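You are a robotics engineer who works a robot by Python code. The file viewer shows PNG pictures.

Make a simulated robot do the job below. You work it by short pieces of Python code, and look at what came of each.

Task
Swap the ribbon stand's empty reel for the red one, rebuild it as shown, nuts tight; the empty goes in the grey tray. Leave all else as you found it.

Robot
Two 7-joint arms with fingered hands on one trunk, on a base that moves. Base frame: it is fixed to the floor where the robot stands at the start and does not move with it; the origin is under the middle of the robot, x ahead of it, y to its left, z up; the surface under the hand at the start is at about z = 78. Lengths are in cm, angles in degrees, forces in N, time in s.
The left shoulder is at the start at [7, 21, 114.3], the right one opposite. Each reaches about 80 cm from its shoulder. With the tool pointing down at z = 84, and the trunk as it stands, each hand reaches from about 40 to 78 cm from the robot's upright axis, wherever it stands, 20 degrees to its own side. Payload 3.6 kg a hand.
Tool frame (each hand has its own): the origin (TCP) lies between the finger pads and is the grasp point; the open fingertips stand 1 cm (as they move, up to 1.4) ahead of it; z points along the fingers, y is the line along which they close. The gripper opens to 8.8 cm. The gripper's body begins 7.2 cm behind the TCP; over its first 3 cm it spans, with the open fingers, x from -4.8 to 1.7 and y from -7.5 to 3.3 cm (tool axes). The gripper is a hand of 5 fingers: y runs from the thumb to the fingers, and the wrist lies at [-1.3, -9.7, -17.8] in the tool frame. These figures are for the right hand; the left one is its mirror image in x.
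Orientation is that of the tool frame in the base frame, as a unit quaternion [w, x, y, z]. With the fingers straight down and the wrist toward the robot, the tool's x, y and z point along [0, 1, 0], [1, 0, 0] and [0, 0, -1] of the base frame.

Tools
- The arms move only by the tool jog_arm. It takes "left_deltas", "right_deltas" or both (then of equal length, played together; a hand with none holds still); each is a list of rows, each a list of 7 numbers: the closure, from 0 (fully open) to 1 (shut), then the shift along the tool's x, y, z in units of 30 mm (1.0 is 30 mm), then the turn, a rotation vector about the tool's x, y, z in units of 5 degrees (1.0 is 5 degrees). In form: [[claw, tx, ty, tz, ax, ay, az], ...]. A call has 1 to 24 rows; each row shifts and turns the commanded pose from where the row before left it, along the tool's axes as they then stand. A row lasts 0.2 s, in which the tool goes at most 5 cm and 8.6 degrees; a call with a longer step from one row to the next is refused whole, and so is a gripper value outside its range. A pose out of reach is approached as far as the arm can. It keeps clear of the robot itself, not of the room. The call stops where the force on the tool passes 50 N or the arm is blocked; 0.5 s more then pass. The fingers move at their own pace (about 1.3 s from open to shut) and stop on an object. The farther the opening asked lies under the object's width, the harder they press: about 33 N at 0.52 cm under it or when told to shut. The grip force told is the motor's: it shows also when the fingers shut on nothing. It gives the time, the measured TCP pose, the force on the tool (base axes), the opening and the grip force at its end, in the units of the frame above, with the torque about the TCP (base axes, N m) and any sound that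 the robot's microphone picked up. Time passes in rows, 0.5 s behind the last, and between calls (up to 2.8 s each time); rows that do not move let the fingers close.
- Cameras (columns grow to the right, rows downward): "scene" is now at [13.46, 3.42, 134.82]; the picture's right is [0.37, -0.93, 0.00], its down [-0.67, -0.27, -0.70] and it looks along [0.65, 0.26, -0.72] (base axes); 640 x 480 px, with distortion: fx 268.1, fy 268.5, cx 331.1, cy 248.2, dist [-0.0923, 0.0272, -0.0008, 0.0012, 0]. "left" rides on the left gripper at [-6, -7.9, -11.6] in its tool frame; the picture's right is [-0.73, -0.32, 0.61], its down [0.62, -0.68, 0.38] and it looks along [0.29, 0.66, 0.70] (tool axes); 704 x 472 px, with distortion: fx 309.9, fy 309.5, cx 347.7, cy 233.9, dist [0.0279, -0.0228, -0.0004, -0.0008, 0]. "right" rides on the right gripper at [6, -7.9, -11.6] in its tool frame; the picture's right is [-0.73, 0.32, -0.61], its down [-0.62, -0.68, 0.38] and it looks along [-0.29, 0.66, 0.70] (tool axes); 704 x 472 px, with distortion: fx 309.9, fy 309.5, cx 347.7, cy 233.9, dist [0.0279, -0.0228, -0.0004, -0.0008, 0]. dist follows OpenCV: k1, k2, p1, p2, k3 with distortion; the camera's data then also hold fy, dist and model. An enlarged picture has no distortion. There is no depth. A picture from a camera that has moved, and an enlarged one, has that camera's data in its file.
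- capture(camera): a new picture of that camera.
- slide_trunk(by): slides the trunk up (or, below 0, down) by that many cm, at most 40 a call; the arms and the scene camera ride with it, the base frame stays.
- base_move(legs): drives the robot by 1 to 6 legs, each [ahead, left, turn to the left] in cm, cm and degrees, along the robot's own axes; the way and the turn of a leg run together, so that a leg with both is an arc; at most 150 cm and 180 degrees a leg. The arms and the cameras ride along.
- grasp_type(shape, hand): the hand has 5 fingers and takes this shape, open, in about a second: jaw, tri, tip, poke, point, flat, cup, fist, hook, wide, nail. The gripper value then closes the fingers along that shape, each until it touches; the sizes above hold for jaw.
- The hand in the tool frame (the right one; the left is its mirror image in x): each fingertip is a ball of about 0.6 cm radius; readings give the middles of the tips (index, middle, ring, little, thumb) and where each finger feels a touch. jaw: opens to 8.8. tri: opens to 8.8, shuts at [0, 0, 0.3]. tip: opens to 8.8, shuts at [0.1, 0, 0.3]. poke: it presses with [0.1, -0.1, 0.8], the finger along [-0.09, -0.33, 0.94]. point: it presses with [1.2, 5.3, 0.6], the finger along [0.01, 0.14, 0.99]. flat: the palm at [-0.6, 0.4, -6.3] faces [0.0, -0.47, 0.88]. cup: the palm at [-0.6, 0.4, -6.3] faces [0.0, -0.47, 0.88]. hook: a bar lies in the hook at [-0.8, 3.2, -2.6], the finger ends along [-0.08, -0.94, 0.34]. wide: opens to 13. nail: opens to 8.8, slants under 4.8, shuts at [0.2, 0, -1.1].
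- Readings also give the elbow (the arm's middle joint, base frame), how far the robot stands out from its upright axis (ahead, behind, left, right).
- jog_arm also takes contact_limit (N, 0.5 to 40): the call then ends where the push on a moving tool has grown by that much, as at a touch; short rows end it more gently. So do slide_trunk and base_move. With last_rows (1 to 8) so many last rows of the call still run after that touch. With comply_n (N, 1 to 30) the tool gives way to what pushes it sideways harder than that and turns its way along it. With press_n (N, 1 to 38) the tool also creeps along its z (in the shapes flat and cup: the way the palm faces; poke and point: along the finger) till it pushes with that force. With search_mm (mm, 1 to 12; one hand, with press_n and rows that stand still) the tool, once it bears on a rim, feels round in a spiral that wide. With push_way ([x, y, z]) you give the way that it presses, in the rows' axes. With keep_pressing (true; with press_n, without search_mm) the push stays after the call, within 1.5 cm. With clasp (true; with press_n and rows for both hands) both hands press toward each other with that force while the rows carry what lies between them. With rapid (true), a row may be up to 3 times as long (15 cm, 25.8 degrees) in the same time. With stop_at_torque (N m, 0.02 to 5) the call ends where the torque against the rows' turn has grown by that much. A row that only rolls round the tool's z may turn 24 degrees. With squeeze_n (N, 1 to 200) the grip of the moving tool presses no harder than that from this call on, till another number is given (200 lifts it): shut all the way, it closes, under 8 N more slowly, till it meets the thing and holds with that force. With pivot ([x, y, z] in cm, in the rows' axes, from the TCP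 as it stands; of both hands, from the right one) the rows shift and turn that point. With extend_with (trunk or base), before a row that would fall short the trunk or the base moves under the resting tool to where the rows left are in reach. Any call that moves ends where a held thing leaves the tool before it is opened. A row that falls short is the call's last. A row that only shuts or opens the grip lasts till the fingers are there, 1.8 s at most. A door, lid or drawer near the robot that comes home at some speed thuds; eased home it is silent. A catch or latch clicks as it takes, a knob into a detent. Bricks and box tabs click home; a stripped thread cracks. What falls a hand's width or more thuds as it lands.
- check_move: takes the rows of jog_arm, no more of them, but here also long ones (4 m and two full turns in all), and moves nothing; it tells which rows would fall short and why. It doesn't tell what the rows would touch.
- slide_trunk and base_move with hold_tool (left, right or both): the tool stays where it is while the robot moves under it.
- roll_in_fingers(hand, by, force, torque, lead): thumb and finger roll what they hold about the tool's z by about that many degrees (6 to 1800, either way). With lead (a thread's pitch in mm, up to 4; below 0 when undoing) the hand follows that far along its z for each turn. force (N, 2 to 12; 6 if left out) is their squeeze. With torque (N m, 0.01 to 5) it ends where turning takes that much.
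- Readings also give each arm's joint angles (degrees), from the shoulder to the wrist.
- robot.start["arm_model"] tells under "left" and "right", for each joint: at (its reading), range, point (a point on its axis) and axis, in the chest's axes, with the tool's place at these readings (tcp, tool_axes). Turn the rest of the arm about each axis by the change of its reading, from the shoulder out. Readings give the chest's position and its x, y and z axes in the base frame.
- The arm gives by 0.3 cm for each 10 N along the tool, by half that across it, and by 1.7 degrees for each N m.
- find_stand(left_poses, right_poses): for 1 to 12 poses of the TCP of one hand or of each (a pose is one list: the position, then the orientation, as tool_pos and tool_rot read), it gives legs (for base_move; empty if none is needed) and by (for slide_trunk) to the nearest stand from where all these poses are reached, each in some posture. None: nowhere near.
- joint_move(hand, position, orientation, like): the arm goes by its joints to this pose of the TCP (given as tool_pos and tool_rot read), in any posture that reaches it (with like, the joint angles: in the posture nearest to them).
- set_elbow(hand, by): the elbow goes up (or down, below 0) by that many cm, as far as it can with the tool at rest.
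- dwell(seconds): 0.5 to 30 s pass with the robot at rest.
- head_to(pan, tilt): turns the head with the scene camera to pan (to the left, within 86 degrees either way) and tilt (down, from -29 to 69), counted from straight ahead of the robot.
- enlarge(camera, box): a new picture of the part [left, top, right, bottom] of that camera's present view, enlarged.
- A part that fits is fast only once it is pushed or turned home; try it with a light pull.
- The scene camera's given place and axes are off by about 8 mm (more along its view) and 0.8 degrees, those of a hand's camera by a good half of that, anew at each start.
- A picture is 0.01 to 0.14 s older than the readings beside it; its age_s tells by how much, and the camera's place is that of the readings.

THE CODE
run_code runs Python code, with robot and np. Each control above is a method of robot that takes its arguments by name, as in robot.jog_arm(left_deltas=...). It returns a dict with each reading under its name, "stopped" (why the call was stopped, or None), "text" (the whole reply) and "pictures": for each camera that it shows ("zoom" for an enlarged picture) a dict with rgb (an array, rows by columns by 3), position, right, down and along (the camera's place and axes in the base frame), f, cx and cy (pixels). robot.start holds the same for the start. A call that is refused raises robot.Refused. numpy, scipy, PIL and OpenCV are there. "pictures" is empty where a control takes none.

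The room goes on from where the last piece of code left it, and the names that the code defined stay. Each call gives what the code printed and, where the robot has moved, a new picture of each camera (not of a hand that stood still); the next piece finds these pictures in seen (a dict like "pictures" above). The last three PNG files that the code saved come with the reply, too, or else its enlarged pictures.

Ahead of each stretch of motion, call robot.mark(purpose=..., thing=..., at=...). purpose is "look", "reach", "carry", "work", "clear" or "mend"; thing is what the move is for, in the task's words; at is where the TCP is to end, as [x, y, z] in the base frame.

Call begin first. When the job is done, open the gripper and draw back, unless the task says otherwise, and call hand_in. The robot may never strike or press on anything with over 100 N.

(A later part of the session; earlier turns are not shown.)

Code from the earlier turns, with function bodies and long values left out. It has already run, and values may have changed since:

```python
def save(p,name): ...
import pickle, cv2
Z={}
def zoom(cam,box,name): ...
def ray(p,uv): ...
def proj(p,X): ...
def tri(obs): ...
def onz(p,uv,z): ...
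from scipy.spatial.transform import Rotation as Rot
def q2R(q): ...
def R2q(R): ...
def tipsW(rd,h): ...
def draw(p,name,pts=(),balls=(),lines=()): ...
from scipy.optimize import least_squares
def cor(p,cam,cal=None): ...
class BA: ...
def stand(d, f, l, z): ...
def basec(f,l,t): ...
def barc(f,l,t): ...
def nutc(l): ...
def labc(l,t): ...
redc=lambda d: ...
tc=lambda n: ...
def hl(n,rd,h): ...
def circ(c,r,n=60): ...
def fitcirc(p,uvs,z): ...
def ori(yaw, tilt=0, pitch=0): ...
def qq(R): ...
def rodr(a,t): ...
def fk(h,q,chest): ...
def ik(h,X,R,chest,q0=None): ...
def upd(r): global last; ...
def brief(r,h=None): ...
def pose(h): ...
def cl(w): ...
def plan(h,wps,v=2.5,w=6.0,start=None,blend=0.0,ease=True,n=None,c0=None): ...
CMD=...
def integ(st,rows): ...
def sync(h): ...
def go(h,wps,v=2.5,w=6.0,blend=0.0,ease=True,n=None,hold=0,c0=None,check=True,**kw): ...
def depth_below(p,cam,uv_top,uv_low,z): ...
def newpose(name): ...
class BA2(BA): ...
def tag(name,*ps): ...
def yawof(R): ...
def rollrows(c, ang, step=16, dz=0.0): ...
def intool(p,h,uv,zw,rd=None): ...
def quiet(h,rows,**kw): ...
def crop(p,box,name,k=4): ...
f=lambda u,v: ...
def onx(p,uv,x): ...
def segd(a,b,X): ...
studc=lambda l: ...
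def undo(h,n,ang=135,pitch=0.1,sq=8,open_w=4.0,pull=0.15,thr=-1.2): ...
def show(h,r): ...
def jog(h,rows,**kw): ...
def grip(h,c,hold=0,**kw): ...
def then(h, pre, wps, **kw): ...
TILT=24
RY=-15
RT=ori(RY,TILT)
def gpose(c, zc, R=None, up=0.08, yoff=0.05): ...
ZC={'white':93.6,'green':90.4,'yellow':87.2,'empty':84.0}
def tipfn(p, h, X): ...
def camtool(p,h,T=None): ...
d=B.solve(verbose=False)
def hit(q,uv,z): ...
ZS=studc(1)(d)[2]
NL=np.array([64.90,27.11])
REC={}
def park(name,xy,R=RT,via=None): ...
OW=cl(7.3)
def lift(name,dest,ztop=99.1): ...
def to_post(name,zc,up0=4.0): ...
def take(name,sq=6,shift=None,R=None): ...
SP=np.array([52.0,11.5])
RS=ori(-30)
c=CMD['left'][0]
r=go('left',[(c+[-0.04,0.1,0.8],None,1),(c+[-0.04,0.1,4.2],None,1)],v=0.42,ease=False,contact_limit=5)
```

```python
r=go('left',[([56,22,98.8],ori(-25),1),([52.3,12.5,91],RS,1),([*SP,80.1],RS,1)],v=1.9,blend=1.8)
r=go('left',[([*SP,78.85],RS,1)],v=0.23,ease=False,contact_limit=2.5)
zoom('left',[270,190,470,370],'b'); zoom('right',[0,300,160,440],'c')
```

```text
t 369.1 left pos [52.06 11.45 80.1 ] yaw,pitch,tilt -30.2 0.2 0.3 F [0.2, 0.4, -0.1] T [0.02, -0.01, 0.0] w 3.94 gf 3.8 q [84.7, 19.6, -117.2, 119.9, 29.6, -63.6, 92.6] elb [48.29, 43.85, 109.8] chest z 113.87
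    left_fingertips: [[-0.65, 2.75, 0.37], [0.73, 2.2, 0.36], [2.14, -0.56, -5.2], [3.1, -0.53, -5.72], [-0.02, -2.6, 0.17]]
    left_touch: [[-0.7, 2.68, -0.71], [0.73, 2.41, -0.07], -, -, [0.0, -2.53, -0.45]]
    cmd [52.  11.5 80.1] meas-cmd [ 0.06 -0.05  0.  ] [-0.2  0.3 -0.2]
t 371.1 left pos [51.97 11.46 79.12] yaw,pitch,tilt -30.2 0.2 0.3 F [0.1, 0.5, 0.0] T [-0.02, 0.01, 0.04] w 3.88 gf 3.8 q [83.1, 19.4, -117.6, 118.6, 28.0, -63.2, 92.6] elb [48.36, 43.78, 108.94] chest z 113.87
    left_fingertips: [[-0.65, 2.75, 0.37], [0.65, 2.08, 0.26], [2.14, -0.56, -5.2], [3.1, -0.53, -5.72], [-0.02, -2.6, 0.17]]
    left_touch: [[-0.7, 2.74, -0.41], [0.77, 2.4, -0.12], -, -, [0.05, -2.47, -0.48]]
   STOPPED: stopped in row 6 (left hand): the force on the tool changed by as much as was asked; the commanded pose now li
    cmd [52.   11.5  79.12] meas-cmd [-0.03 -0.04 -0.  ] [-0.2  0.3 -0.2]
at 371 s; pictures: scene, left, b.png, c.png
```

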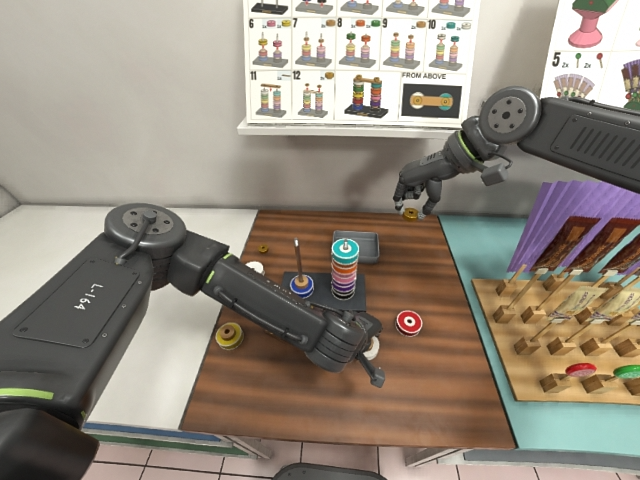

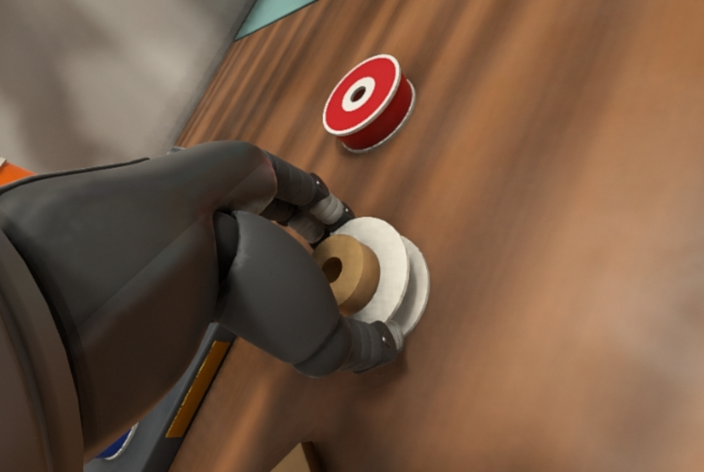

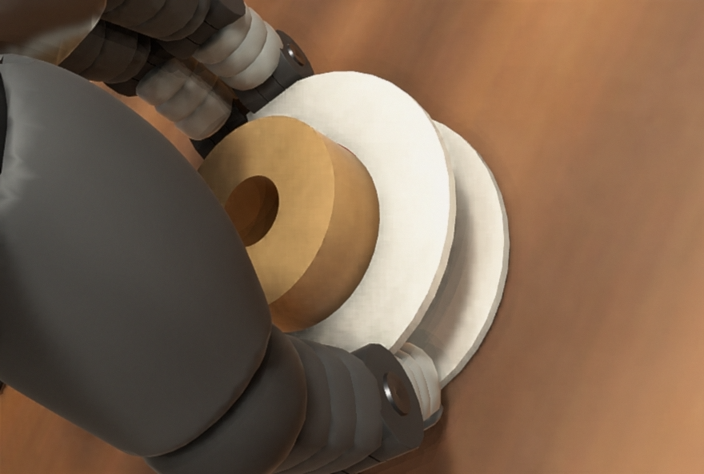

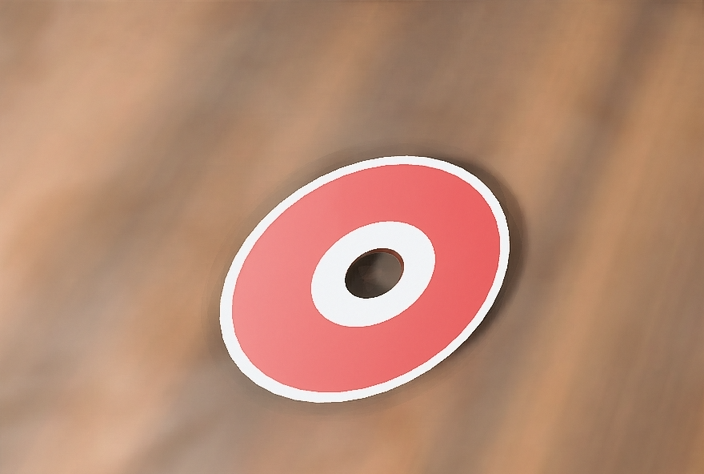

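```python
def fitw(p,h,uvs,z,T=None,r=None):
    q=camtool(p,h,CMD[h] if T is None else T); P=np.array([hit(q,uv,z) for uv in uvs])[:,:2]
    if r is None:
        A=np.c_[2*P,np.ones(len(P))]; s=np.linalg.lstsq(A,(P**2).sum(1),rcond=None)[0]; c=s[:2]; rr=np.sqrt(s[2]+c@c)
    else:
        c=least_squares(lambda c:np.linalg.norm(P-c,axis=1)-r,CMD[h][0][:2]).x; rr=r
    return c.round(2),round(float(rr),2),np.std(np.linalg.norm(P-c,axis=1)).round(3)
p=Z['b']
print('spacer hole',fitw(p,'left',[(259,176),(279,200),(246,246),(226,205)],81.2))
print('spacer rim',fitw(p,'left',[(275,116),(334,185),(269,303),(198,168),(315,255)],81.2))
print('flange',fitw(p,'left',[(342,71),(452,190),(392,348),(258,113),(420,112)],80.0))
robot.mark(purpose='reach',thing='spacer',at=[*SP,81.05])
r=then('left',cl(6.3),[([*SP,81.1],RS,cl(6.3)),([*SP,81.1],RS,cl(4.4))],n=5,ease=False) if False else None
rows=[[cl(6.4),0,0,0,0,0,0],[cl(6.4),0,0,-0.33,0,0,0],[cl(6.4),0,0,-0.33,0,0,0],[cl(6.4),0,0,0,0,0,0],[cl(4.5),0,0,0,0,0,0]]
r=jog('left',rows)
zoom('left',[270,190,470,370],'b');
```

```text
spacer hole (array([52.02, 11.53]), 0.57, np.float64(0.001))
spacer rim (array([52.03, 11.53]), 1.59, np.float64(0.004))
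flange (array([51.97, 11.34]), 2.7, np.float64(0.044))
t 374.5 left pos [52.08 11.62 81.08] yaw,pitch,tilt -30.2 0.2 0.3 F [-0.1, -0.5, 0.1] T [-0.01, -0.03, 0.01] w 4.47 gf 0.0 q [85.3, 20.4, -116.0, 120.9, 30.8, -64.3, 91.6] elb [48.38, 44.28, 110.11] chest z 113.87
    left_mean force: [-0.02, -0.07, 0.03]
    left_fingertips: [[-0.7, 2.79, 0.32], [0.68, 2.88, 0.31], [2.13, -0.62, -4.58], [2.96, -0.68, -5.22], [0.01, -2.81, 0.28]]
    cmd [52.  11.5 81.1] meas-cmd [ 0.08  0.12 -0.02] [-0.2  0.3 -0.2]
at 374 s; pictures: scene, left, b.png
```

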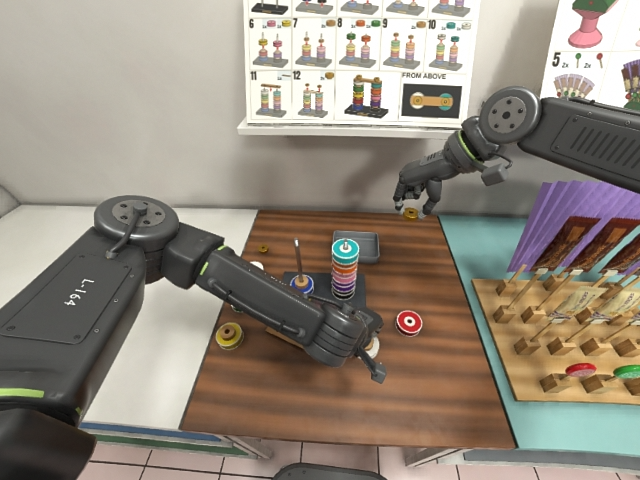

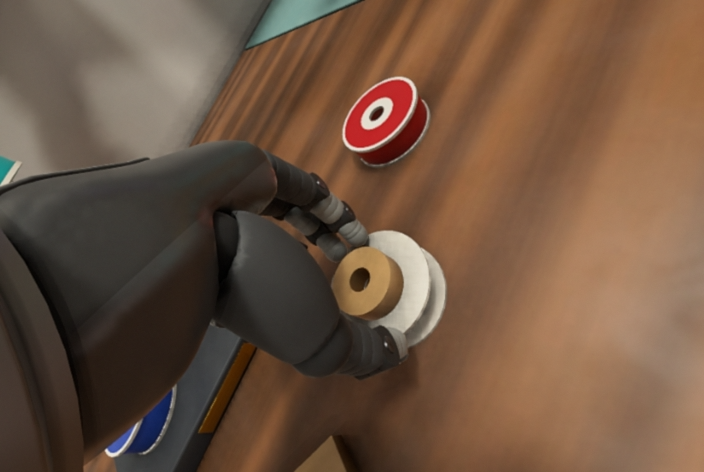

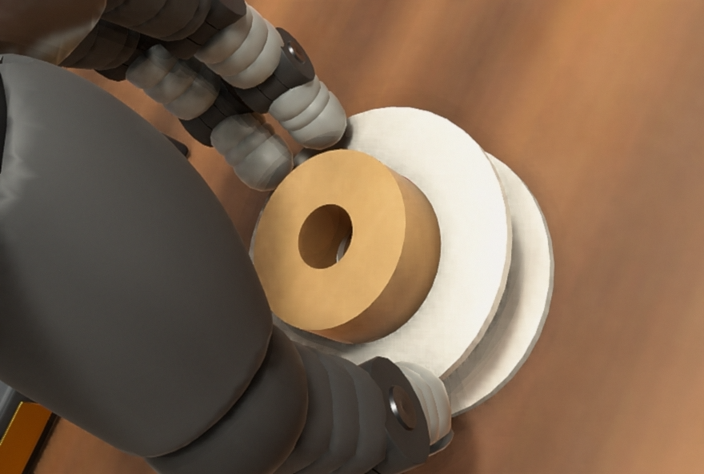

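```python
print('spacer',fitw(Z['b'],'left',[(331,204),(352,228),(320,269),(298,245)],81.2))
EMPTY=np.array([52.0,11.45])
r=grip('left',1,hold=1,squeeze_n=4)
sp0=zoom('left',[300,220,440,340],'a')
RED=redc(d)[:2]; print(RED)
robot.mark(purpose='carry',thing='spacer',at=[*RED,81.1])
r=go('left',[([52.2,11.2,83],RS,1),([57.8,2.6,84],RS,1),([*RED,82.9],RS,1)],v=[1,1.8,0.9],blend=0.8)
sp1=zoom('left',[300,220,470,360],'b')
```

```text
spacer (array([52.12, 11.39]), 0.58, np.float64(0.002))
t 376.1 left pos [52.08 11.62 81.08] yaw,pitch,tilt -30.2 0.2 0.3 F [0.3, 0.4, 0.4] T [0.02, 0.01, -0.01] w 2.54 gf 3.9 q [85.3, 20.4, -116.0, 120.9, 30.8, -64.3, 91.6] elb [48.38, 44.28, 110.11] chest z 113.87
    left_mean force: [0.03, -0.15, 0.26]
    left_fingertips: [[-0.69, 1.71, 0.27], [0.69, 1.88, 0.27], [2.11, -0.6, -4.97], [3.08, -0.63, -5.52], [-0.06, -2.02, 0.15]]
    left_touch: [[-0.58, 1.28, 0.27], [0.66, 1.43, 0.32], -, -, [0.01, -1.55, 0.22]]
    cmd [52.  11.5 81.1] meas-cmd [ 0.08  0.12 -0.02] [-0.2  0.3 -0.2]
[58.47192462  1.71323599]
t 378.8 left pos [58.41  1.6  82.66] yaw,pitch,tilt -30.3 0.0 -0.2 F [0.4, -0.4, -0.1] T [0.01, 0.02, -0.01] w 2.51 gf 2.7 q [85.9, 3.2, -110.4, 95.8, 43.9, -58.9, 82.1] elb [49.59, 34.97, 110.98] chest z 114.08
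    left_fingertips: [[-0.69, 1.71, 0.27], [0.69, 1.71, 0.23], [2.09, -0.51, -5.19], [3.08, -0.58, -5.62], [0.03, -2.07, 0.27]]
    left_touch: [[-0.62, 1.4, 0.26], [0.55, 1.36, 0.33], -, -, [-0.02, -1.61, 0.29]]
    cmd [58.47  1.71 82.9 ] meas-cmd [-0.06 -0.11 -0.24] [ 0.2 -0.  -0.3]
at 379 s; pictures: scene, left, a.png, b.png
```

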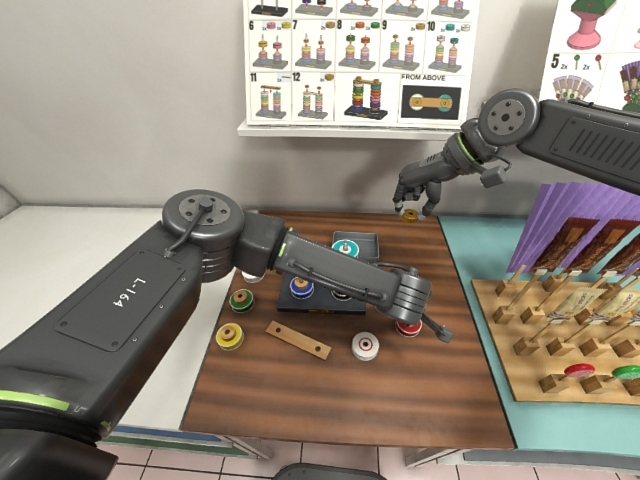

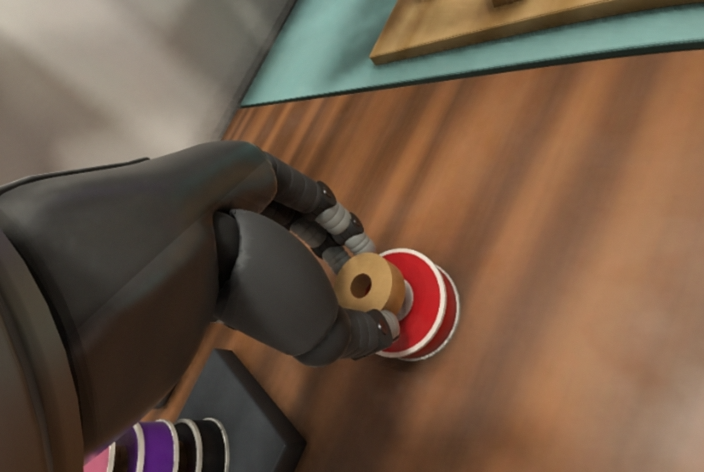

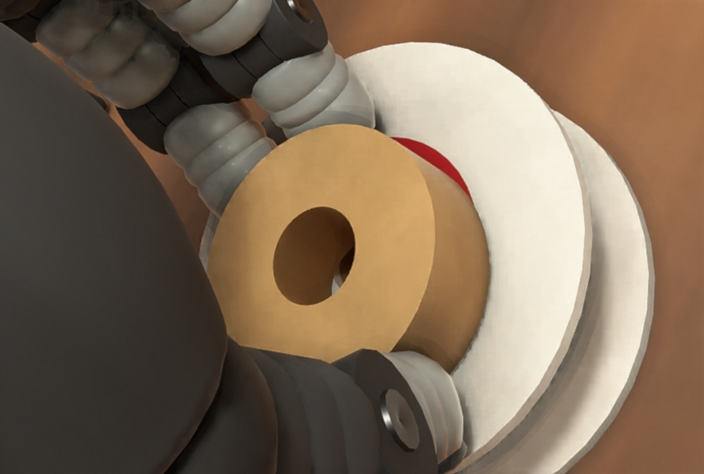

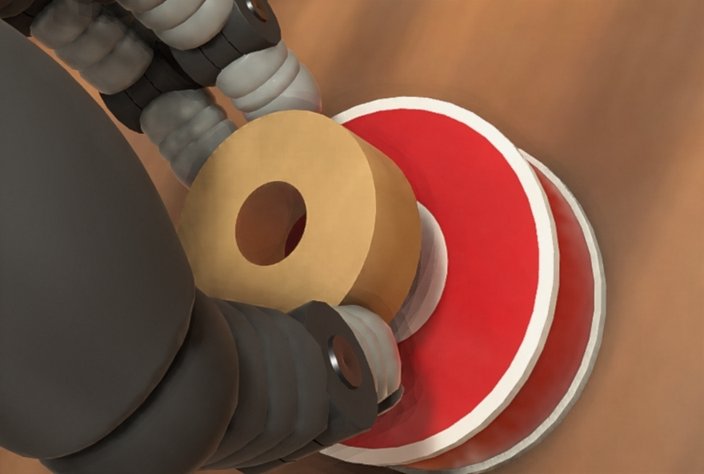

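```python
from scipy.ndimage import map_coordinates, gaussian_filter
def edgefit(p,q,c0,r,ok=None,free=(0,1,2),rng=(10,5,3),tilt=False,freer=False,thr=12,n0=(0,0,1.)):
    """q: camera dict; fits a circle of radius r near c0; ok(u,v) masks the visible part"""
    im=gaussian_filter(p['rgb'].astype(float),(0.8,0.8,0)); H,W=im.shape[:2]
    c=np.array(c0,float); ang=np.zeros(2); t=np.linspace(0,2*np.pi,120,endpoint=False)
    def pts(c,ang,r,t): return c+r*Rot.from_rotvec(np.radians([ang[0],ang[1],0])).apply(np.stack([np.cos(t),np.sin(t),0*t],1))
    for R_ in rng:
        uv=proj(q,pts(c,ang,r,t)); tg=proj(q,pts(c,ang,r,t+0.01))-uv; nr=np.stack([tg[:,1],-tg[:,0]],1); nr/=np.linalg.norm(nr,axis=1)[:,None]
        s=np.arange(-R_-1,R_+1.01,0.5); E=[];T=[];N=[]
        for i in range(len(t)):
            u,v=uv[i]
            if not(3<u<W-3 and 3<v<H-3) or (ok and not ok(u,v)): continue
            L=uv[i]+np.outer(s,nr[i]); val=np.stack([map_coordinates(im[...,k],[L[:,1],L[:,0]],order=1,mode='nearest') for k in range(3)],1)
            g=np.linalg.norm(val[4:]-val[:-4],axis=1); j=int(np.argmax(g))
            if g[j]<thr or j==0 or j==len(g)-1: continue
            dj=0.5*(g[j-1]-g[j+1])/(g[j-1]-2*g[j]+g[j+1]-1e-9); E.append(uv[i]+nr[i]*(s[j+2]+0.5*dj));T.append(t[i]);N.append(nr[i])
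        E,T,N=np.array(E),np.array(T),np.array(N)
        def un(x):
            cc=c.copy(); cc[list(free)]=x[:len(free)]; k=len(free); a=x[k:k+2] if tilt else ang; rr=x[-1] if freer else r; return cc,a,rr
        f=lambda x:((proj(q,pts(*un(x),T))-E)*N).sum(1)
        o=least_squares(f,np.r_[c[list(free)],ang if tilt else [],[r] if freer else []],loss='cauchy',f_scale=0.7); c,ang,r=un(o.x)
    return dict(c=c.round(3),ang=np.round(ang,1),r=round(float(r),3),n=len(E),med=round(float(np.median(np.abs(o.fun))),2),pts=pts(c,ang,r,np.linspace(0,2*np.pi,80)))
def pr(n,f): print(n,{k:v for k,v in f.items() if k!='pts'})
# radii from the right camera's top view of the red reel
pc=Z['c']; qc=cor(pc,'right'); c0=hit(qc,(374,273),80.0)
for n,r0 in [('outer',2.8),('label',2.6),('white',1.2),('hole',0.57)]: pr(n,edgefit(pc,qc,c0,r0,free=(0,1),freer=True,rng=(5,3,2)))
q=camtool(sp1,'left',CMD['left'])
fs=edgefit(sp1,q,hit(q,(271,223),83.0),1.6,ok=lambda u,v:v<295 and u>195,rng=(8,4,2),thr=6); pr('spacer rim',fs)
fh=edgefit(sp1,q,hit(q,(271,223),83.0),0.575,free=(0,1),freer=True,rng=(6,3,2)); pr('spacer hole',fh)
c1,_,_=fitw(sp1,'left',[(400,109),(538,250),(450,425),(345,124),(380,449),(500,150)],80.0)
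fr=edgefit(sp1,q,[*c1,80.0],2.6,ok=lambda u,v:u>350 and not(u<410 and 140<v<430),rng=(6,4,2)); pr('red label',fr)
fr2=edgefit(sp1,q,[*c1,80.0],2.6,ok=lambda u,v:u>350 and not(u<410 and 140<v<430),free=(0,1),freer=True,rng=(6,4,2)); pr('red label z fixed',fr2)
draw(q,'a.png',lines=[fs['pts'],fh['pts'],fr['pts']])
```

```text
outer {'c': array([58.503,  1.515, 80.   ]), 'ang': array([0., 0.]), 'r': 2.795, 'n': 120, 'med': 0.12}
label {'c': array([58.502,  1.515, 80.   ]), 'ang': array([0., 0.]), 'r': 2.592, 'n': 120, 'med': 0.1}
white {'c': array([58.502,  1.515, 80.   ]), 'ang': array([0., 0.]), 'r': 1.198, 'n': 120, 'med': 0.06}
hole {'c': array([58.502,  1.513, 80.   ]), 'ang': array([0., 0.]), 'r': 0.574, 'n': 120, 'med': 0.06}
spacer rim {'c': array([58.363,  1.81 , 83.001]), 'ang': array([0., 0.]), 'r': 1.6, 'n': 63, 'med': 0.25}
spacer hole {'c': array([58.374,  1.813, 83.   ]), 'ang': array([0., 0.]), 'r': 0.577, 'n': 120, 'med': 0.16}
red label {'c': array([58.52 ,  1.779, 80.061]), 'ang': array([0., 0.]), 'r': 2.6, 'n': 67, 'med': 0.13}
red label z fixed {'c': array([58.56 ,  1.782, 80.   ]), 'ang': array([0., 0.]), 'r': 2.611, 'n': 67, 'med': 0.13}
at 379 s; pictures: a.png
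```

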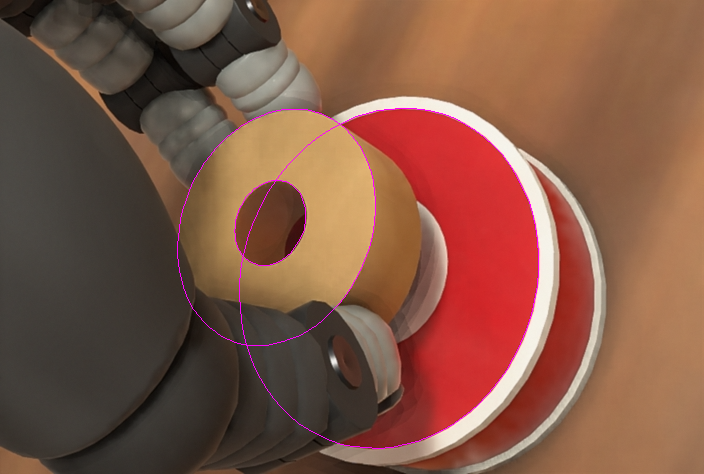

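```python
c=CMD['left'][0]+[0.15,-0.03,0]
r=go('left',[(c+[0,0,-1.0],None,1),(c+[0,0,-1.95],None,1)],v=[0.5,0.2],ease=False,contact_limit=2.0)
sp2=zoom('left',[300,220,470,360],'b'); q=camtool(sp2,'left',CMD['left']); dz=CMD['left'][0][2]-82.9
fs=edgefit(sp2,q,fs['c']+[0.15,-0.03,dz],1.6,ok=lambda u,v:v<295 and u>195,rng=(8,4,2),thr=6); pr('spacer rim',fs)
fr=edgefit(sp2,q,fr['c'],2.6,ok=lambda u,v:u>350 and not(u<410 and 120<v<430),rng=(8,4,2)); pr('red label',fr)
draw(q,'b.png',lines=[fs['pts'],fr['pts']])
```

```text
t 381.1 left pos [58.63  1.64 81.07] yaw,pitch,tilt -30.2 0.0 -0.2 F [-0.4, -0.2, 0.9] T [0.0, 0.01, -0.01] w 2.53 gf 3.6 q [83.7, 2.9, -111.2, 93.8, 41.8, -57.7, 82.1] elb [49.31, 34.87, 109.78] chest z 114.07
    left_fingertips: [[-0.77, 1.76, 0.33], [0.69, 1.71, 0.23], [2.09, -0.51, -5.19], [3.08, -0.58, -5.62], [0.03, -2.07, 0.27]]
    left_touch: [[-0.59, 1.33, 0.27], [0.65, 1.36, 0.28], -, -, [-0.03, -1.65, 0.28]]
   STOPPED: stopped in row 7 (left hand): the force on the tool changed by as much as was asked; the commanded pose now li
    cmd [58.62  1.68 81.07] meas-cmd [ 0.01 -0.04  0.  ] [ 0.2 -0.  -0.2]
spacer rim {'c': array([58.566,  1.786, 81.134]), 'ang': array([0., 0.]), 'r': 1.6, 'n': 62, 'med': 0.13}
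red label {'c': array([58.421,  1.71 , 79.977]), 'ang': array([0., 0.]), 'r': 2.6, 'n': 50, 'med': 0.16}
at 381 s; pictures: scene, left, b.png
```

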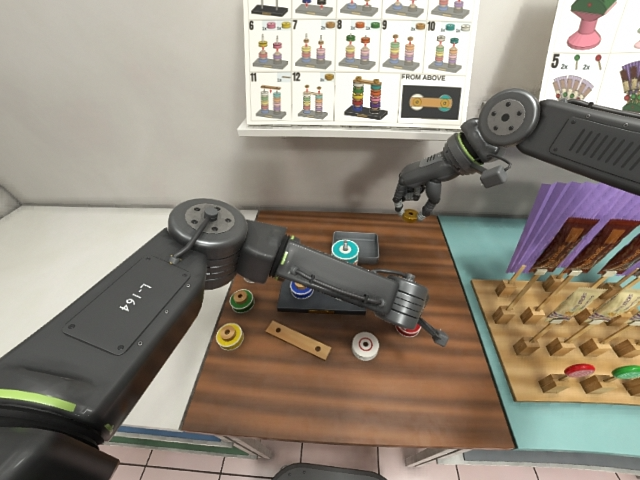

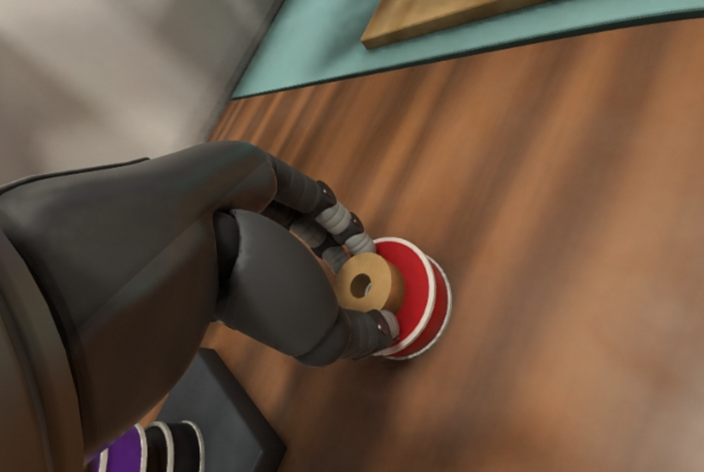

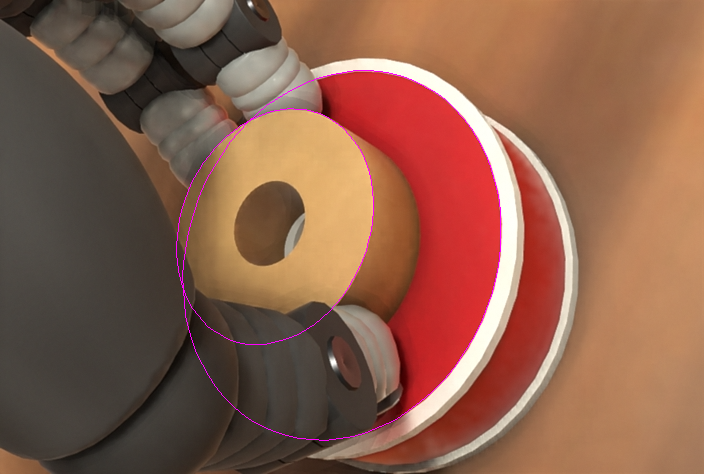

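```python
c=CMD['left'][0]
r=go('left',[(c+[-0.05,-0.03,0.15],None,1),(c+[-0.11,-0.07,0.12],None,1),(c+[-0.11,-0.07,0.0],None,1)],n=3,ease=False)
sp2=zoom('left',[300,220,470,360],'b'); q=camtool(sp2,'left',CMD['left'])
fs=edgefit(sp2,q,fs['c']+[-0.11,-0.07,0],1.6,ok=lambda u,v:v<295 and u>195,rng=(8,4,2),thr=6); pr('spacer rim',fs)
fr=edgefit(sp2,q,fr['c'],2.6,ok=lambda u,v:u>350 and not(u<410 and 120<v<430),rng=(8,4,2)); pr('red label',fr)
draw(q,'b.png',lines=[fs['pts'],fr['pts']])
```

```text
t 382.0 left pos [58.66  1.47 81.1 ] yaw,pitch,tilt -30.3 0.0 -0.2 F [0.7, -0.4, 0.3] T [-0.02, 0.0, -0.01] w 2.58 gf 2.6 q [83.6, 2.7, -111.2, 93.6, 41.8, -57.7, 82.0] elb [49.34, 34.49, 109.79] chest z 114.08
    left_fingertips: [[-0.77, 1.76, 0.33], [0.69, 1.71, 0.23], [2.09, -0.51, -5.19], [3.08, -0.58, -5.62], [-0.03, -2.11, 0.24]]
    left_touch: [[-0.57, 1.4, 0.25], [0.66, 1.36, 0.28], -, -, [-0.11, -1.64, 0.27]]
    cmd [58.51  1.61 81.07] meas-cmd [ 0.15 -0.14  0.03] [ 0.2 -0.  -0.3]
spacer rim {'c': array([58.449,  1.706, 81.141]), 'ang': array([0., 0.]), 'r': 1.6, 'n': 63, 'med': 0.12}
red label {'c': array([58.315,  1.743, 79.989]), 'ang': array([0., 0.]), 'r': 2.6, 'n': 51, 'med': 0.13}
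at 382 s; pictures: scene, b.png
```

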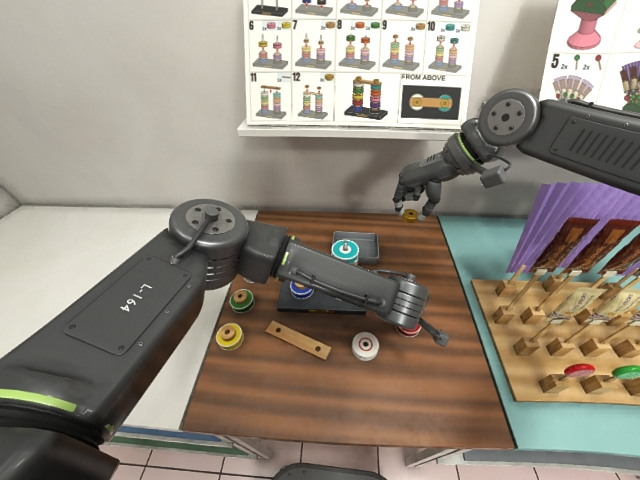

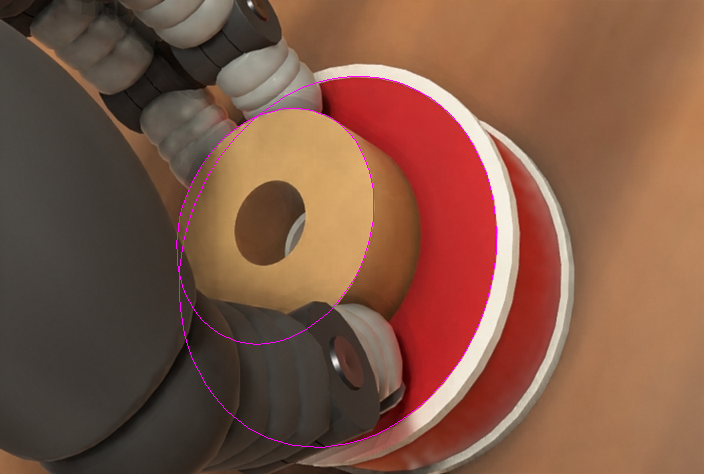

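```python
c=CMD['left'][0]
r=go('left',[(c+[0,0,0.25],None,1),(c+[-0.14,0.03,0.25],None,1),(c+[-0.14,0.03,0.0],None,1)],n=4,ease=False)
sp2=zoom('left',[300,220,470,360],'b'); q=camtool(sp2,'left',CMD['left'])
fs=edgefit(sp2,q,fs['c']+[-0.14,0.03,0],1.6,ok=lambda u,v:v<295 and u>195,rng=(8,4,2),thr=6); pr('spacer rim',fs)
fr=edgefit(sp2,q,fr['c'],2.6,ok=lambda u,v:u>350 and not(u<410 and 120<v<430),rng=(8,4,2)); pr('red label',fr)
draw(q,'b.png',lines=[fs['pts'],fr['pts']])
```

```text
t 383.4 left pos [58.48  1.64 81.17] yaw,pitch,tilt -30.2 0.0 -0.2 F [0.9, -0.8, -1.0] T [-0.02, 0.01, -0.04] w 2.58 gf 3.1 q [83.6, 2.9, -111.0, 94.3, 41.6, -58.2, 82.3] elb [49.33, 34.92, 109.93] chest z 114.08
    left_fingertips: [[-0.77, 1.76, 0.33], [0.69, 1.71, 0.23], [2.09, -0.51, -5.19], [3.08, -0.58, -5.62], [-0.03, -2.11, 0.24]]
    left_touch: [[-0.59, 1.43, 0.34], [0.71, 1.24, 0.29], -, -, [-0.04, -1.57, 0.33]]
    cmd [58.37  1.64 81.07] meas-cmd [ 0.11 -0.    0.1 ] [ 0.2 -0.  -0.2]
spacer rim {'c': array([58.317,  1.731, 81.117]), 'ang': array([0., 0.]), 'r': 1.6, 'n': 62, 'med': 0.18}
red label {'c': array([58.425,  1.706, 79.875]), 'ang': array([0., 0.]), 'r': 2.6, 'n': 44, 'med': 0.17}
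at 383 s; pictures: scene, b.png
```

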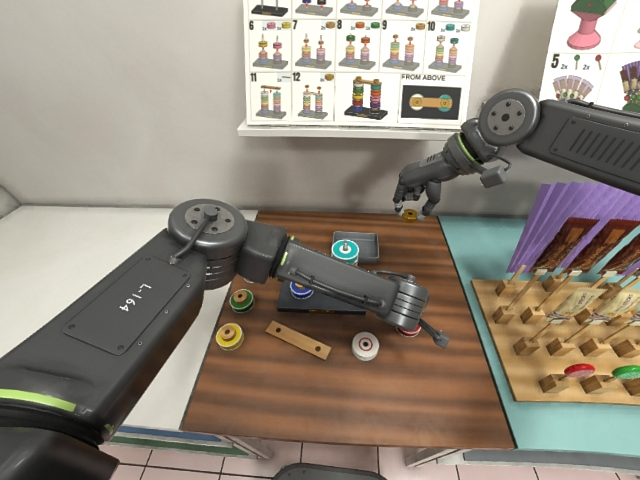

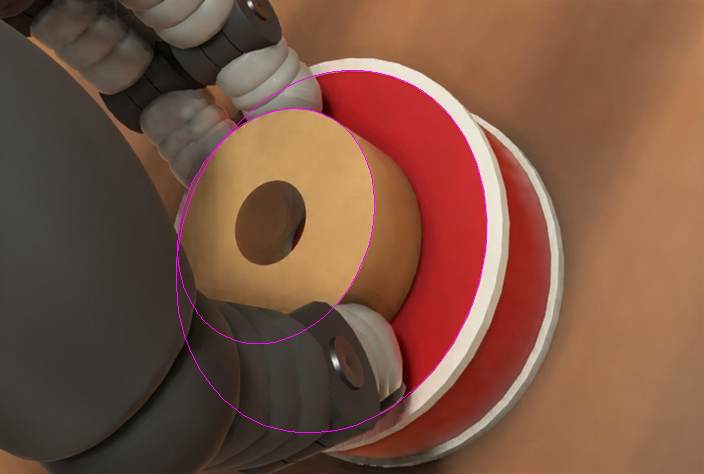

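```python
c=CMD['left'][0]
r=go('left',[(c+[0.09,-0.01,-0.07],None,1)],n=2,ease=False)
sp2=zoom('left',[300,220,470,360],'b'); q=camtool(sp2,'left',CMD['left'])
fs=edgefit(sp2,q,fs['c']+[0.09,-0.01,-0.07],1.6,ok=lambda u,v:v<295 and u>195,rng=(8,4,2),thr=6); pr('spacer rim',fs)
fr=edgefit(sp2,q,fr['c'],2.6,ok=lambda u,v:u>340 and not(u<410 and 120<v<430),rng=(8,4,2)); pr('red label',fr)
draw(q,'b.png',lines=[fs['pts'],fr['pts']])
```

```text
t 384.1 left pos [58.41  1.65 81.09] yaw,pitch,tilt -30.2 0.0 -0.2 F [0.4, -0.1, 0.0] T [0.01, -0.04, 0.02] w 2.58 gf 2.8 q [83.5, 2.9, -111.1, 94.1, 41.6, -58.0, 82.1] elb [49.33, 34.92, 109.93] chest z 114.08
    left_fingertips: [[-0.77, 1.76, 0.33], [0.69, 1.71, 0.23], [2.09, -0.51, -5.19], [3.08, -0.58, -5.62], [-0.03, -2.11, 0.24]]
    left_touch: [[-0.66, 1.36, 0.32], [0.72, 1.3, 0.34], -, -, [0.02, -1.59, 0.32]]
    cmd [58.46  1.63 81.  ] meas-cmd [-0.05  0.02  0.09] [ 0.2 -0.  -0.2]
spacer rim {'c': array([58.412,  1.725, 81.05 ]), 'ang': array([0., 0.]), 'r': 1.6, 'n': 63, 'med': 0.12}
red label {'c': array([58.419,  1.691, 79.896]), 'ang': array([0., 0.]), 'r': 2.6, 'n': 47, 'med': 0.15}
at 384 s; pictures: scene, b.png
```

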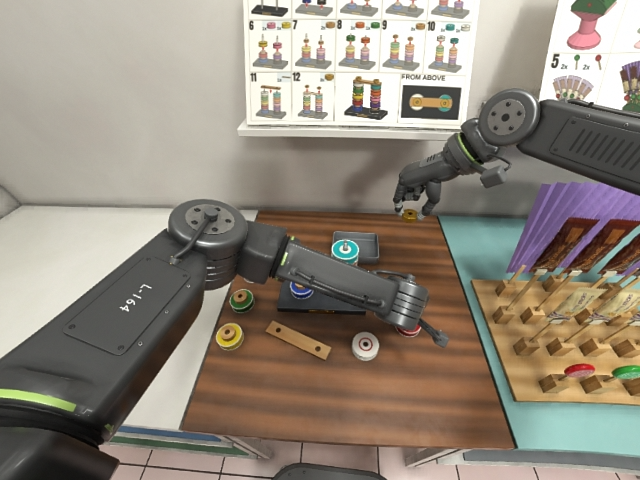

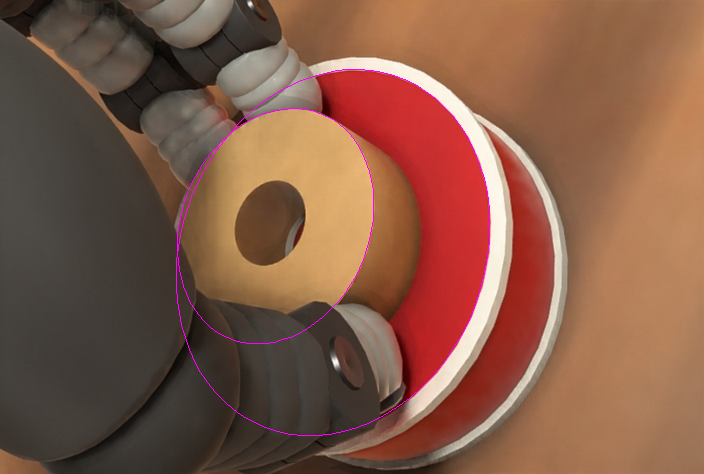

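```python
RED=np.array([58.43,1.70]); RR=ori(-22,TILT); G=gpose(RED,79.0,RR,up=0.1); c=CMD['left'][0]
robot.mark(purpose='reach',thing='red reel',at=list(G))
rows=[[cl(3.9),0,0,0,0,0,0],[cl(5.2),0,0,-0.15,0,0,0],[OW,0,0,0,0,0,0]]
rows+=plan('left',[(G+[0,0,1.8],ori(-26,12),OW),(G,RR,OW)],start=integ(CMD['left'],rows),c0=OW,v=0.7,w=5)[0]
print(len(rows),robot.check_move(left_deltas=rows)['text'])
r=jog('left',rows)
p=zoom('left',[270,190,470,370],'b')
```

```text
10 every row is in reach
left fingertips at the last pose, as now bent (base frame): [[59.9, 0.3, 79.4], [60.4, 1.6, 78.8], [59.6, 5.7, 83.2], [59.9, 6.7, 83.2], [56.6, 2.5, 79.1]]
t 388.2 left pos [58.55  1.8  79.38] yaw,pitch,tilt -22.1 -0.1 24.0 F [-0.3, 0.0, -0.5] T [0.01, -0.04, 0.02] w 7.48 gf 0.1 q [72.9, 14.0, -104.9, 95.3, 34.0, -42.2, 93.2] elb [47.58, 40.68, 104.45] chest z 114.05
    left_fingertips: [[-0.76, 4.36, 0.42], [0.78, 4.28, 0.45], [2.07, -0.58, -4.51], [3.11, -0.69, -5.14], [0.02, -4.35, 0.37]]
    left_touch: [-, [1.08, 4.44, 0.99], -, -, -]
    cmd [58.52  1.79 79.36] meas-cmd [0.03 0.01 0.02] [-0.1 -0.1 -0.1]
at 388 s; pictures: scene, left, b.png
```

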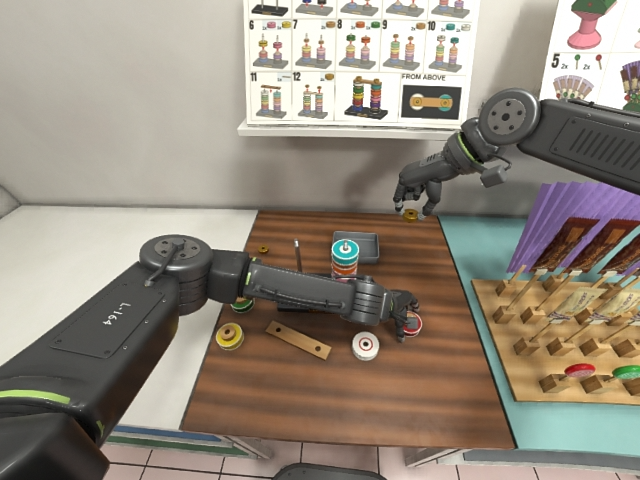

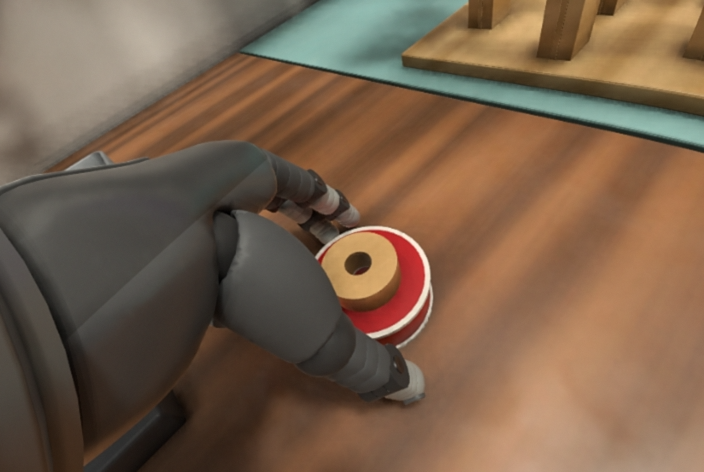

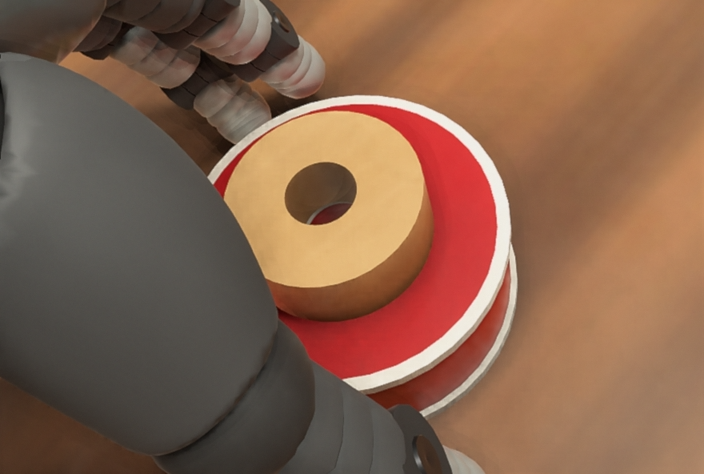

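```python
take('red',shift=np.array([0,0,0.08]))
HOV=gpose(NL,0)*[1,1,0]+[0,0,99.1]
robot.mark(purpose='carry',thing='red reel with its spacer',at=list(gpose(NL,84.0)))
c=CMD['left'][0]
r=go('left',[(c+[-0.3,0.3,4],RR,1),([55.5,9,93],ori(-20,TILT),1),([57,20,100.3],RT,1),([63,26,100.3],RT,1),(HOV,RT,1)],v=[1.5,2.1,2.1,1.8,1.0],blend=1.2)
REC['red']['hov']=zoom('left',[270,190,470,370],'b'); REC['red']['hovfull']=zoom('left',[440,160,570,270],'a'); zoom('right',[250,40,380,190],'c')
```

```text
t 390.6 left pos [58.45  1.87 79.4 ] yaw,pitch,tilt -22.1 -0.1 24.0 F [-0.5, 0.6, 0.1] T [-0.01, 0.0, -0.02] w 5.3 gf 6.2 q [72.9, 13.9, -104.8, 95.2, 34.0, -42.2, 93.2] elb [47.77, 40.44, 104.5] chest z 114.05
    left_mean force: [0.09, 0.07, 0.1]
    left_fingertips: [[-0.68, 2.52, 0.33], [0.74, 2.67, 0.31], [2.09, -0.57, -4.68], [3.12, -0.73, -5.26], [0.02, -3.77, 0.29]]
    left_touch: [[-0.62, 1.95, 0.3], -, -, -, [-0.09, -3.28, 0.35]]
    cmd [58.52  1.79 79.44] meas-cmd [-0.07  0.08 -0.04] [-0.1 -0.1 -0.1]
t 396.8 left pos [64.91 27.07 99.01] yaw,pitch,tilt -15.0 0.2 23.8 F [-0.1, -0.4, 0.1] T [-0.01, -0.01, -0.01] w 5.0 gf 6.0 q [97.5, 55.9, -97.5, 111.3, 82.1, -45.5, 53.0] elb [38.23, 59.96, 116.11] chest z 114.03
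    left_fingertips: [[-0.75, 2.52, 0.36], [0.64, 2.51, 0.34], [2.05, -0.4, -5.5], [3.09, -0.39, -6.07], [-0.02, -3.63, 0.26]]
    left_touch: [[-0.7, 2.16, 0.34], [0.57, 2.15, 0.38], -, -, [-0.08, -3.21, 0.27]]
    cmd [64.98 27.21 99.1 ] meas-cmd [-0.07 -0.14 -0.09] [ 0.2  0.2 -0. ]
at 397 s; pictures: scene, left, b.png, a.png, c.png
```

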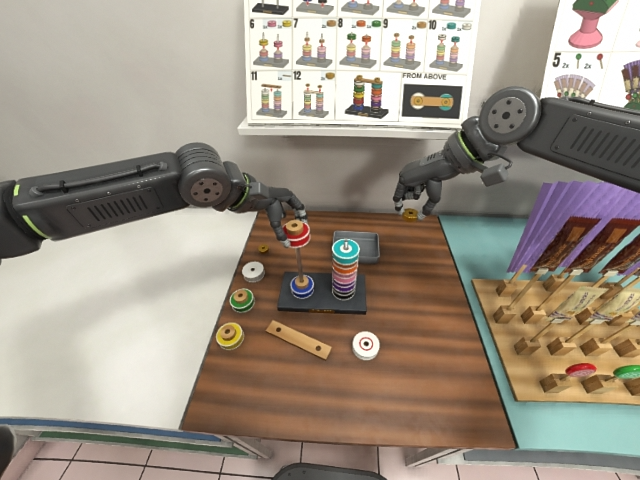

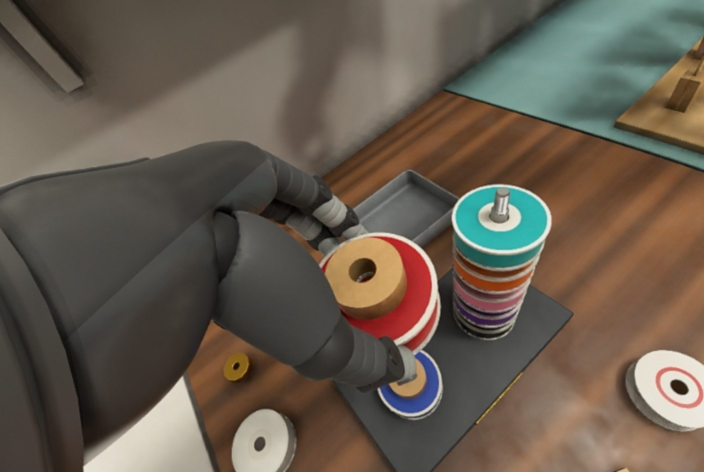

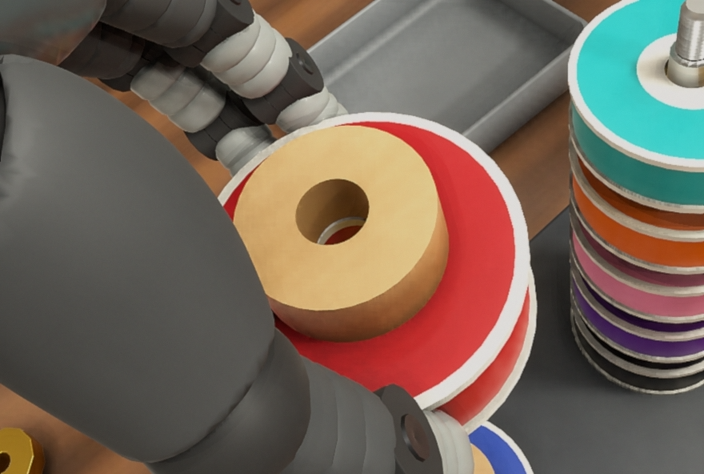

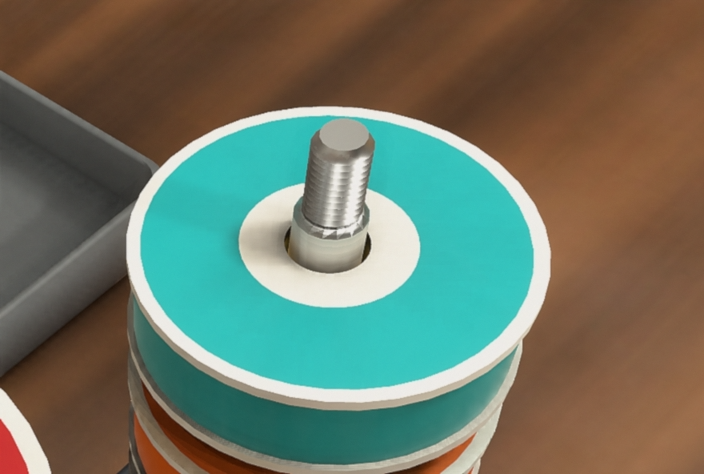

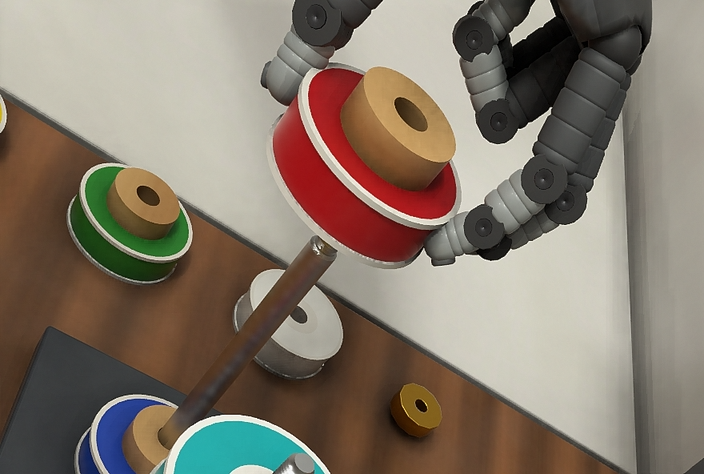

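```python
from matplotlib.path import Path as MPath
```

```text
Traceback (most recent call last):
  File "code72", line 2, in <module>
    from matplotlib.path import Path as MPath
ModuleNotFoundError: No module named 'matplotlib'
at 397 s; pictures: none, as the robot has not moved
```

```python
THUMB=np.array([(0,40),(120,90),(215,170),(262,250),(290,325),(385,370),(440,385),(480,420),(480,474),(0,474)],np.float32)
def okin(u,v): return cv2.pointPolygonTest(THUMB,(float(u),float(v)),False)<0
def inhand(p,T,uvh,spacer=True,label=True,zt=None,name='a.png',quiet_=False):
    q=camtool(p,'left',T); zt=T[0][2]+0.66 if zt is None else zt; out={}
    if spacer:
        c0=hit(q,uvh,zt+1.2)
        fh=edgefit(p,q,c0,0.575,free=(0,1),rng=(8,4,2),thr=6)
        fs=edgefit(p,q,fh['c'],1.6,ok=okin,rng=(6,4,2),tilt=True,thr=5); out['sp']=fs
        poly=proj(q,np.vstack([fs['pts'],fs['pts']-[0,0,1.2]])).astype(np.float32); hull=cv2.convexHull(poly)
        ok=lambda u,v: okin(u,v) and cv2.pointPolygonTest(hull,(float(u),float(v)),True)<-4
        c0=fs['c']-Rot.from_rotvec(np.radians([*fs['ang'],0])).apply([0,0,1.2])
    else:
        fh=edgefit(p,q,hit(q,uvh,zt),0.575,free=(0,1),rng=(8,4,2),thr=6); c0=fh['c']; ok=okin; out['hole']=fh
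    if label:
        fr=edgefit(p,q,c0,2.6,ok=ok,rng=(7,5,4,2),tilt=True,thr=10)
    else:
        fr=edgefit(p,q,c0,2.8,ok=lambda u,v:ok(u,v) and v<235,rng=(6,4,2),tilt=False,thr=10)
    out['reel']=fr; n=Rot.from_rotvec(np.radians([*fr['ang'],0])).apply([0,0,1.]); out['bottom']=fr['c']-2.0*n; out['mid']=fr['c']-n
    if not quiet_:
        for k in out:
            if isinstance(out[k],dict): pr('  '+k,out[k])
        print('   reel mid',out['mid'].round(2),'bottom',out['bottom'].round(2), 'spacer foot off',(out['sp']['c']-1.2*n-fr['c']).round(2) if spacer else '')
    draw(q,name,lines=[f['pts'] for f in out.values() if isinstance(f,dict)]); return out
for n,k,uv in [('green','pic2',(304,206)),('yellow','pic2',(314,192))]:
    print(n); o=inhand(REC[n][k],REC[n]['pose2'],uv,name='b.png')
print('red'); o=inhand(REC['red']['hov'],CMD['left'],(332,212))
def teal(p,T,uv):
    q=camtool(p,'left',T); return edgefit(p,q,hit(q,uv,94.6),2.6,free=(0,1),rng=(8,4,2),ok=lambda u,v:not(p is not None and abs(u-uv[0]-12)<45*p['f']/1300 and v<uv[1]))['c']
for n in ['white','green','yellow']: print(n,'teal',teal(REC[n]['pic2'],REC[n]['pose2'],(690,72)))
print('red teal',teal(REC['red']['hov'],CMD['left'],(688,70)),teal(REC['red']['hovfull'],CMD['left'],(328,243)), hit(camtool(REC['red']['hovfull'],'left',CMD['left']),(344,135),ZS))
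```

```text
green
  sp {'c': array([ 64.641,  27.442, 101.179]), 'ang': array([-1. ,  0.6]), 'r': 1.6, 'n': 73, 'med': 0.25}
  reel {'c': array([64.754, 27.327, 99.681]), 'ang': array([-3.5,  1.3]), 'r': 2.6, 'n': 50, 'med': 0.11}
   reel mid [64.73 27.27 98.68] bottom [64.71 27.2  97.69] spacer foot off [-0.14  0.04  0.3 ]
yellow
  sp {'c': array([ 64.669,  27.209, 101.287]), 'ang': array([ 3.3, -0. ]), 'r': 1.6, 'n': 77, 'med': 0.32}
  reel {'c': array([64.879, 27.096, 99.685]), 'ang': array([-0. ,  0.6]), 'r': 2.6, 'n': 51, 'med': 0.08}
   reel mid [64.87 27.1  98.69] bottom [64.86 27.1  97.69] spacer foot off [-0.22  0.11  0.4 ]
red
  sp {'c': array([ 64.374,  27.096, 100.893]), 'ang': array([-1.4,  0.4]), 'r': 1.6, 'n': 91, 'med': 0.12}
  reel {'c': array([64.366, 27.075, 99.621]), 'ang': array([-1.5,  0.2]), 'r': 2.6, 'n': 52, 'med': 0.08}
   reel mid [64.36 27.05 98.62] bottom [64.36 27.02 97.62] spacer foot off [ 0.   -0.01  0.07]
white teal [65.644 17.18  94.6  ]
green teal [65.581 17.259 94.6  ]
yellow teal [65.631 17.191 94.6  ]
red teal [65.504 17.121 94.6  ] [65.497 17.122 94.6  ] [65.58444591 17.00373846 96.68540574]
at 397 s; pictures: b.png, a.png
```

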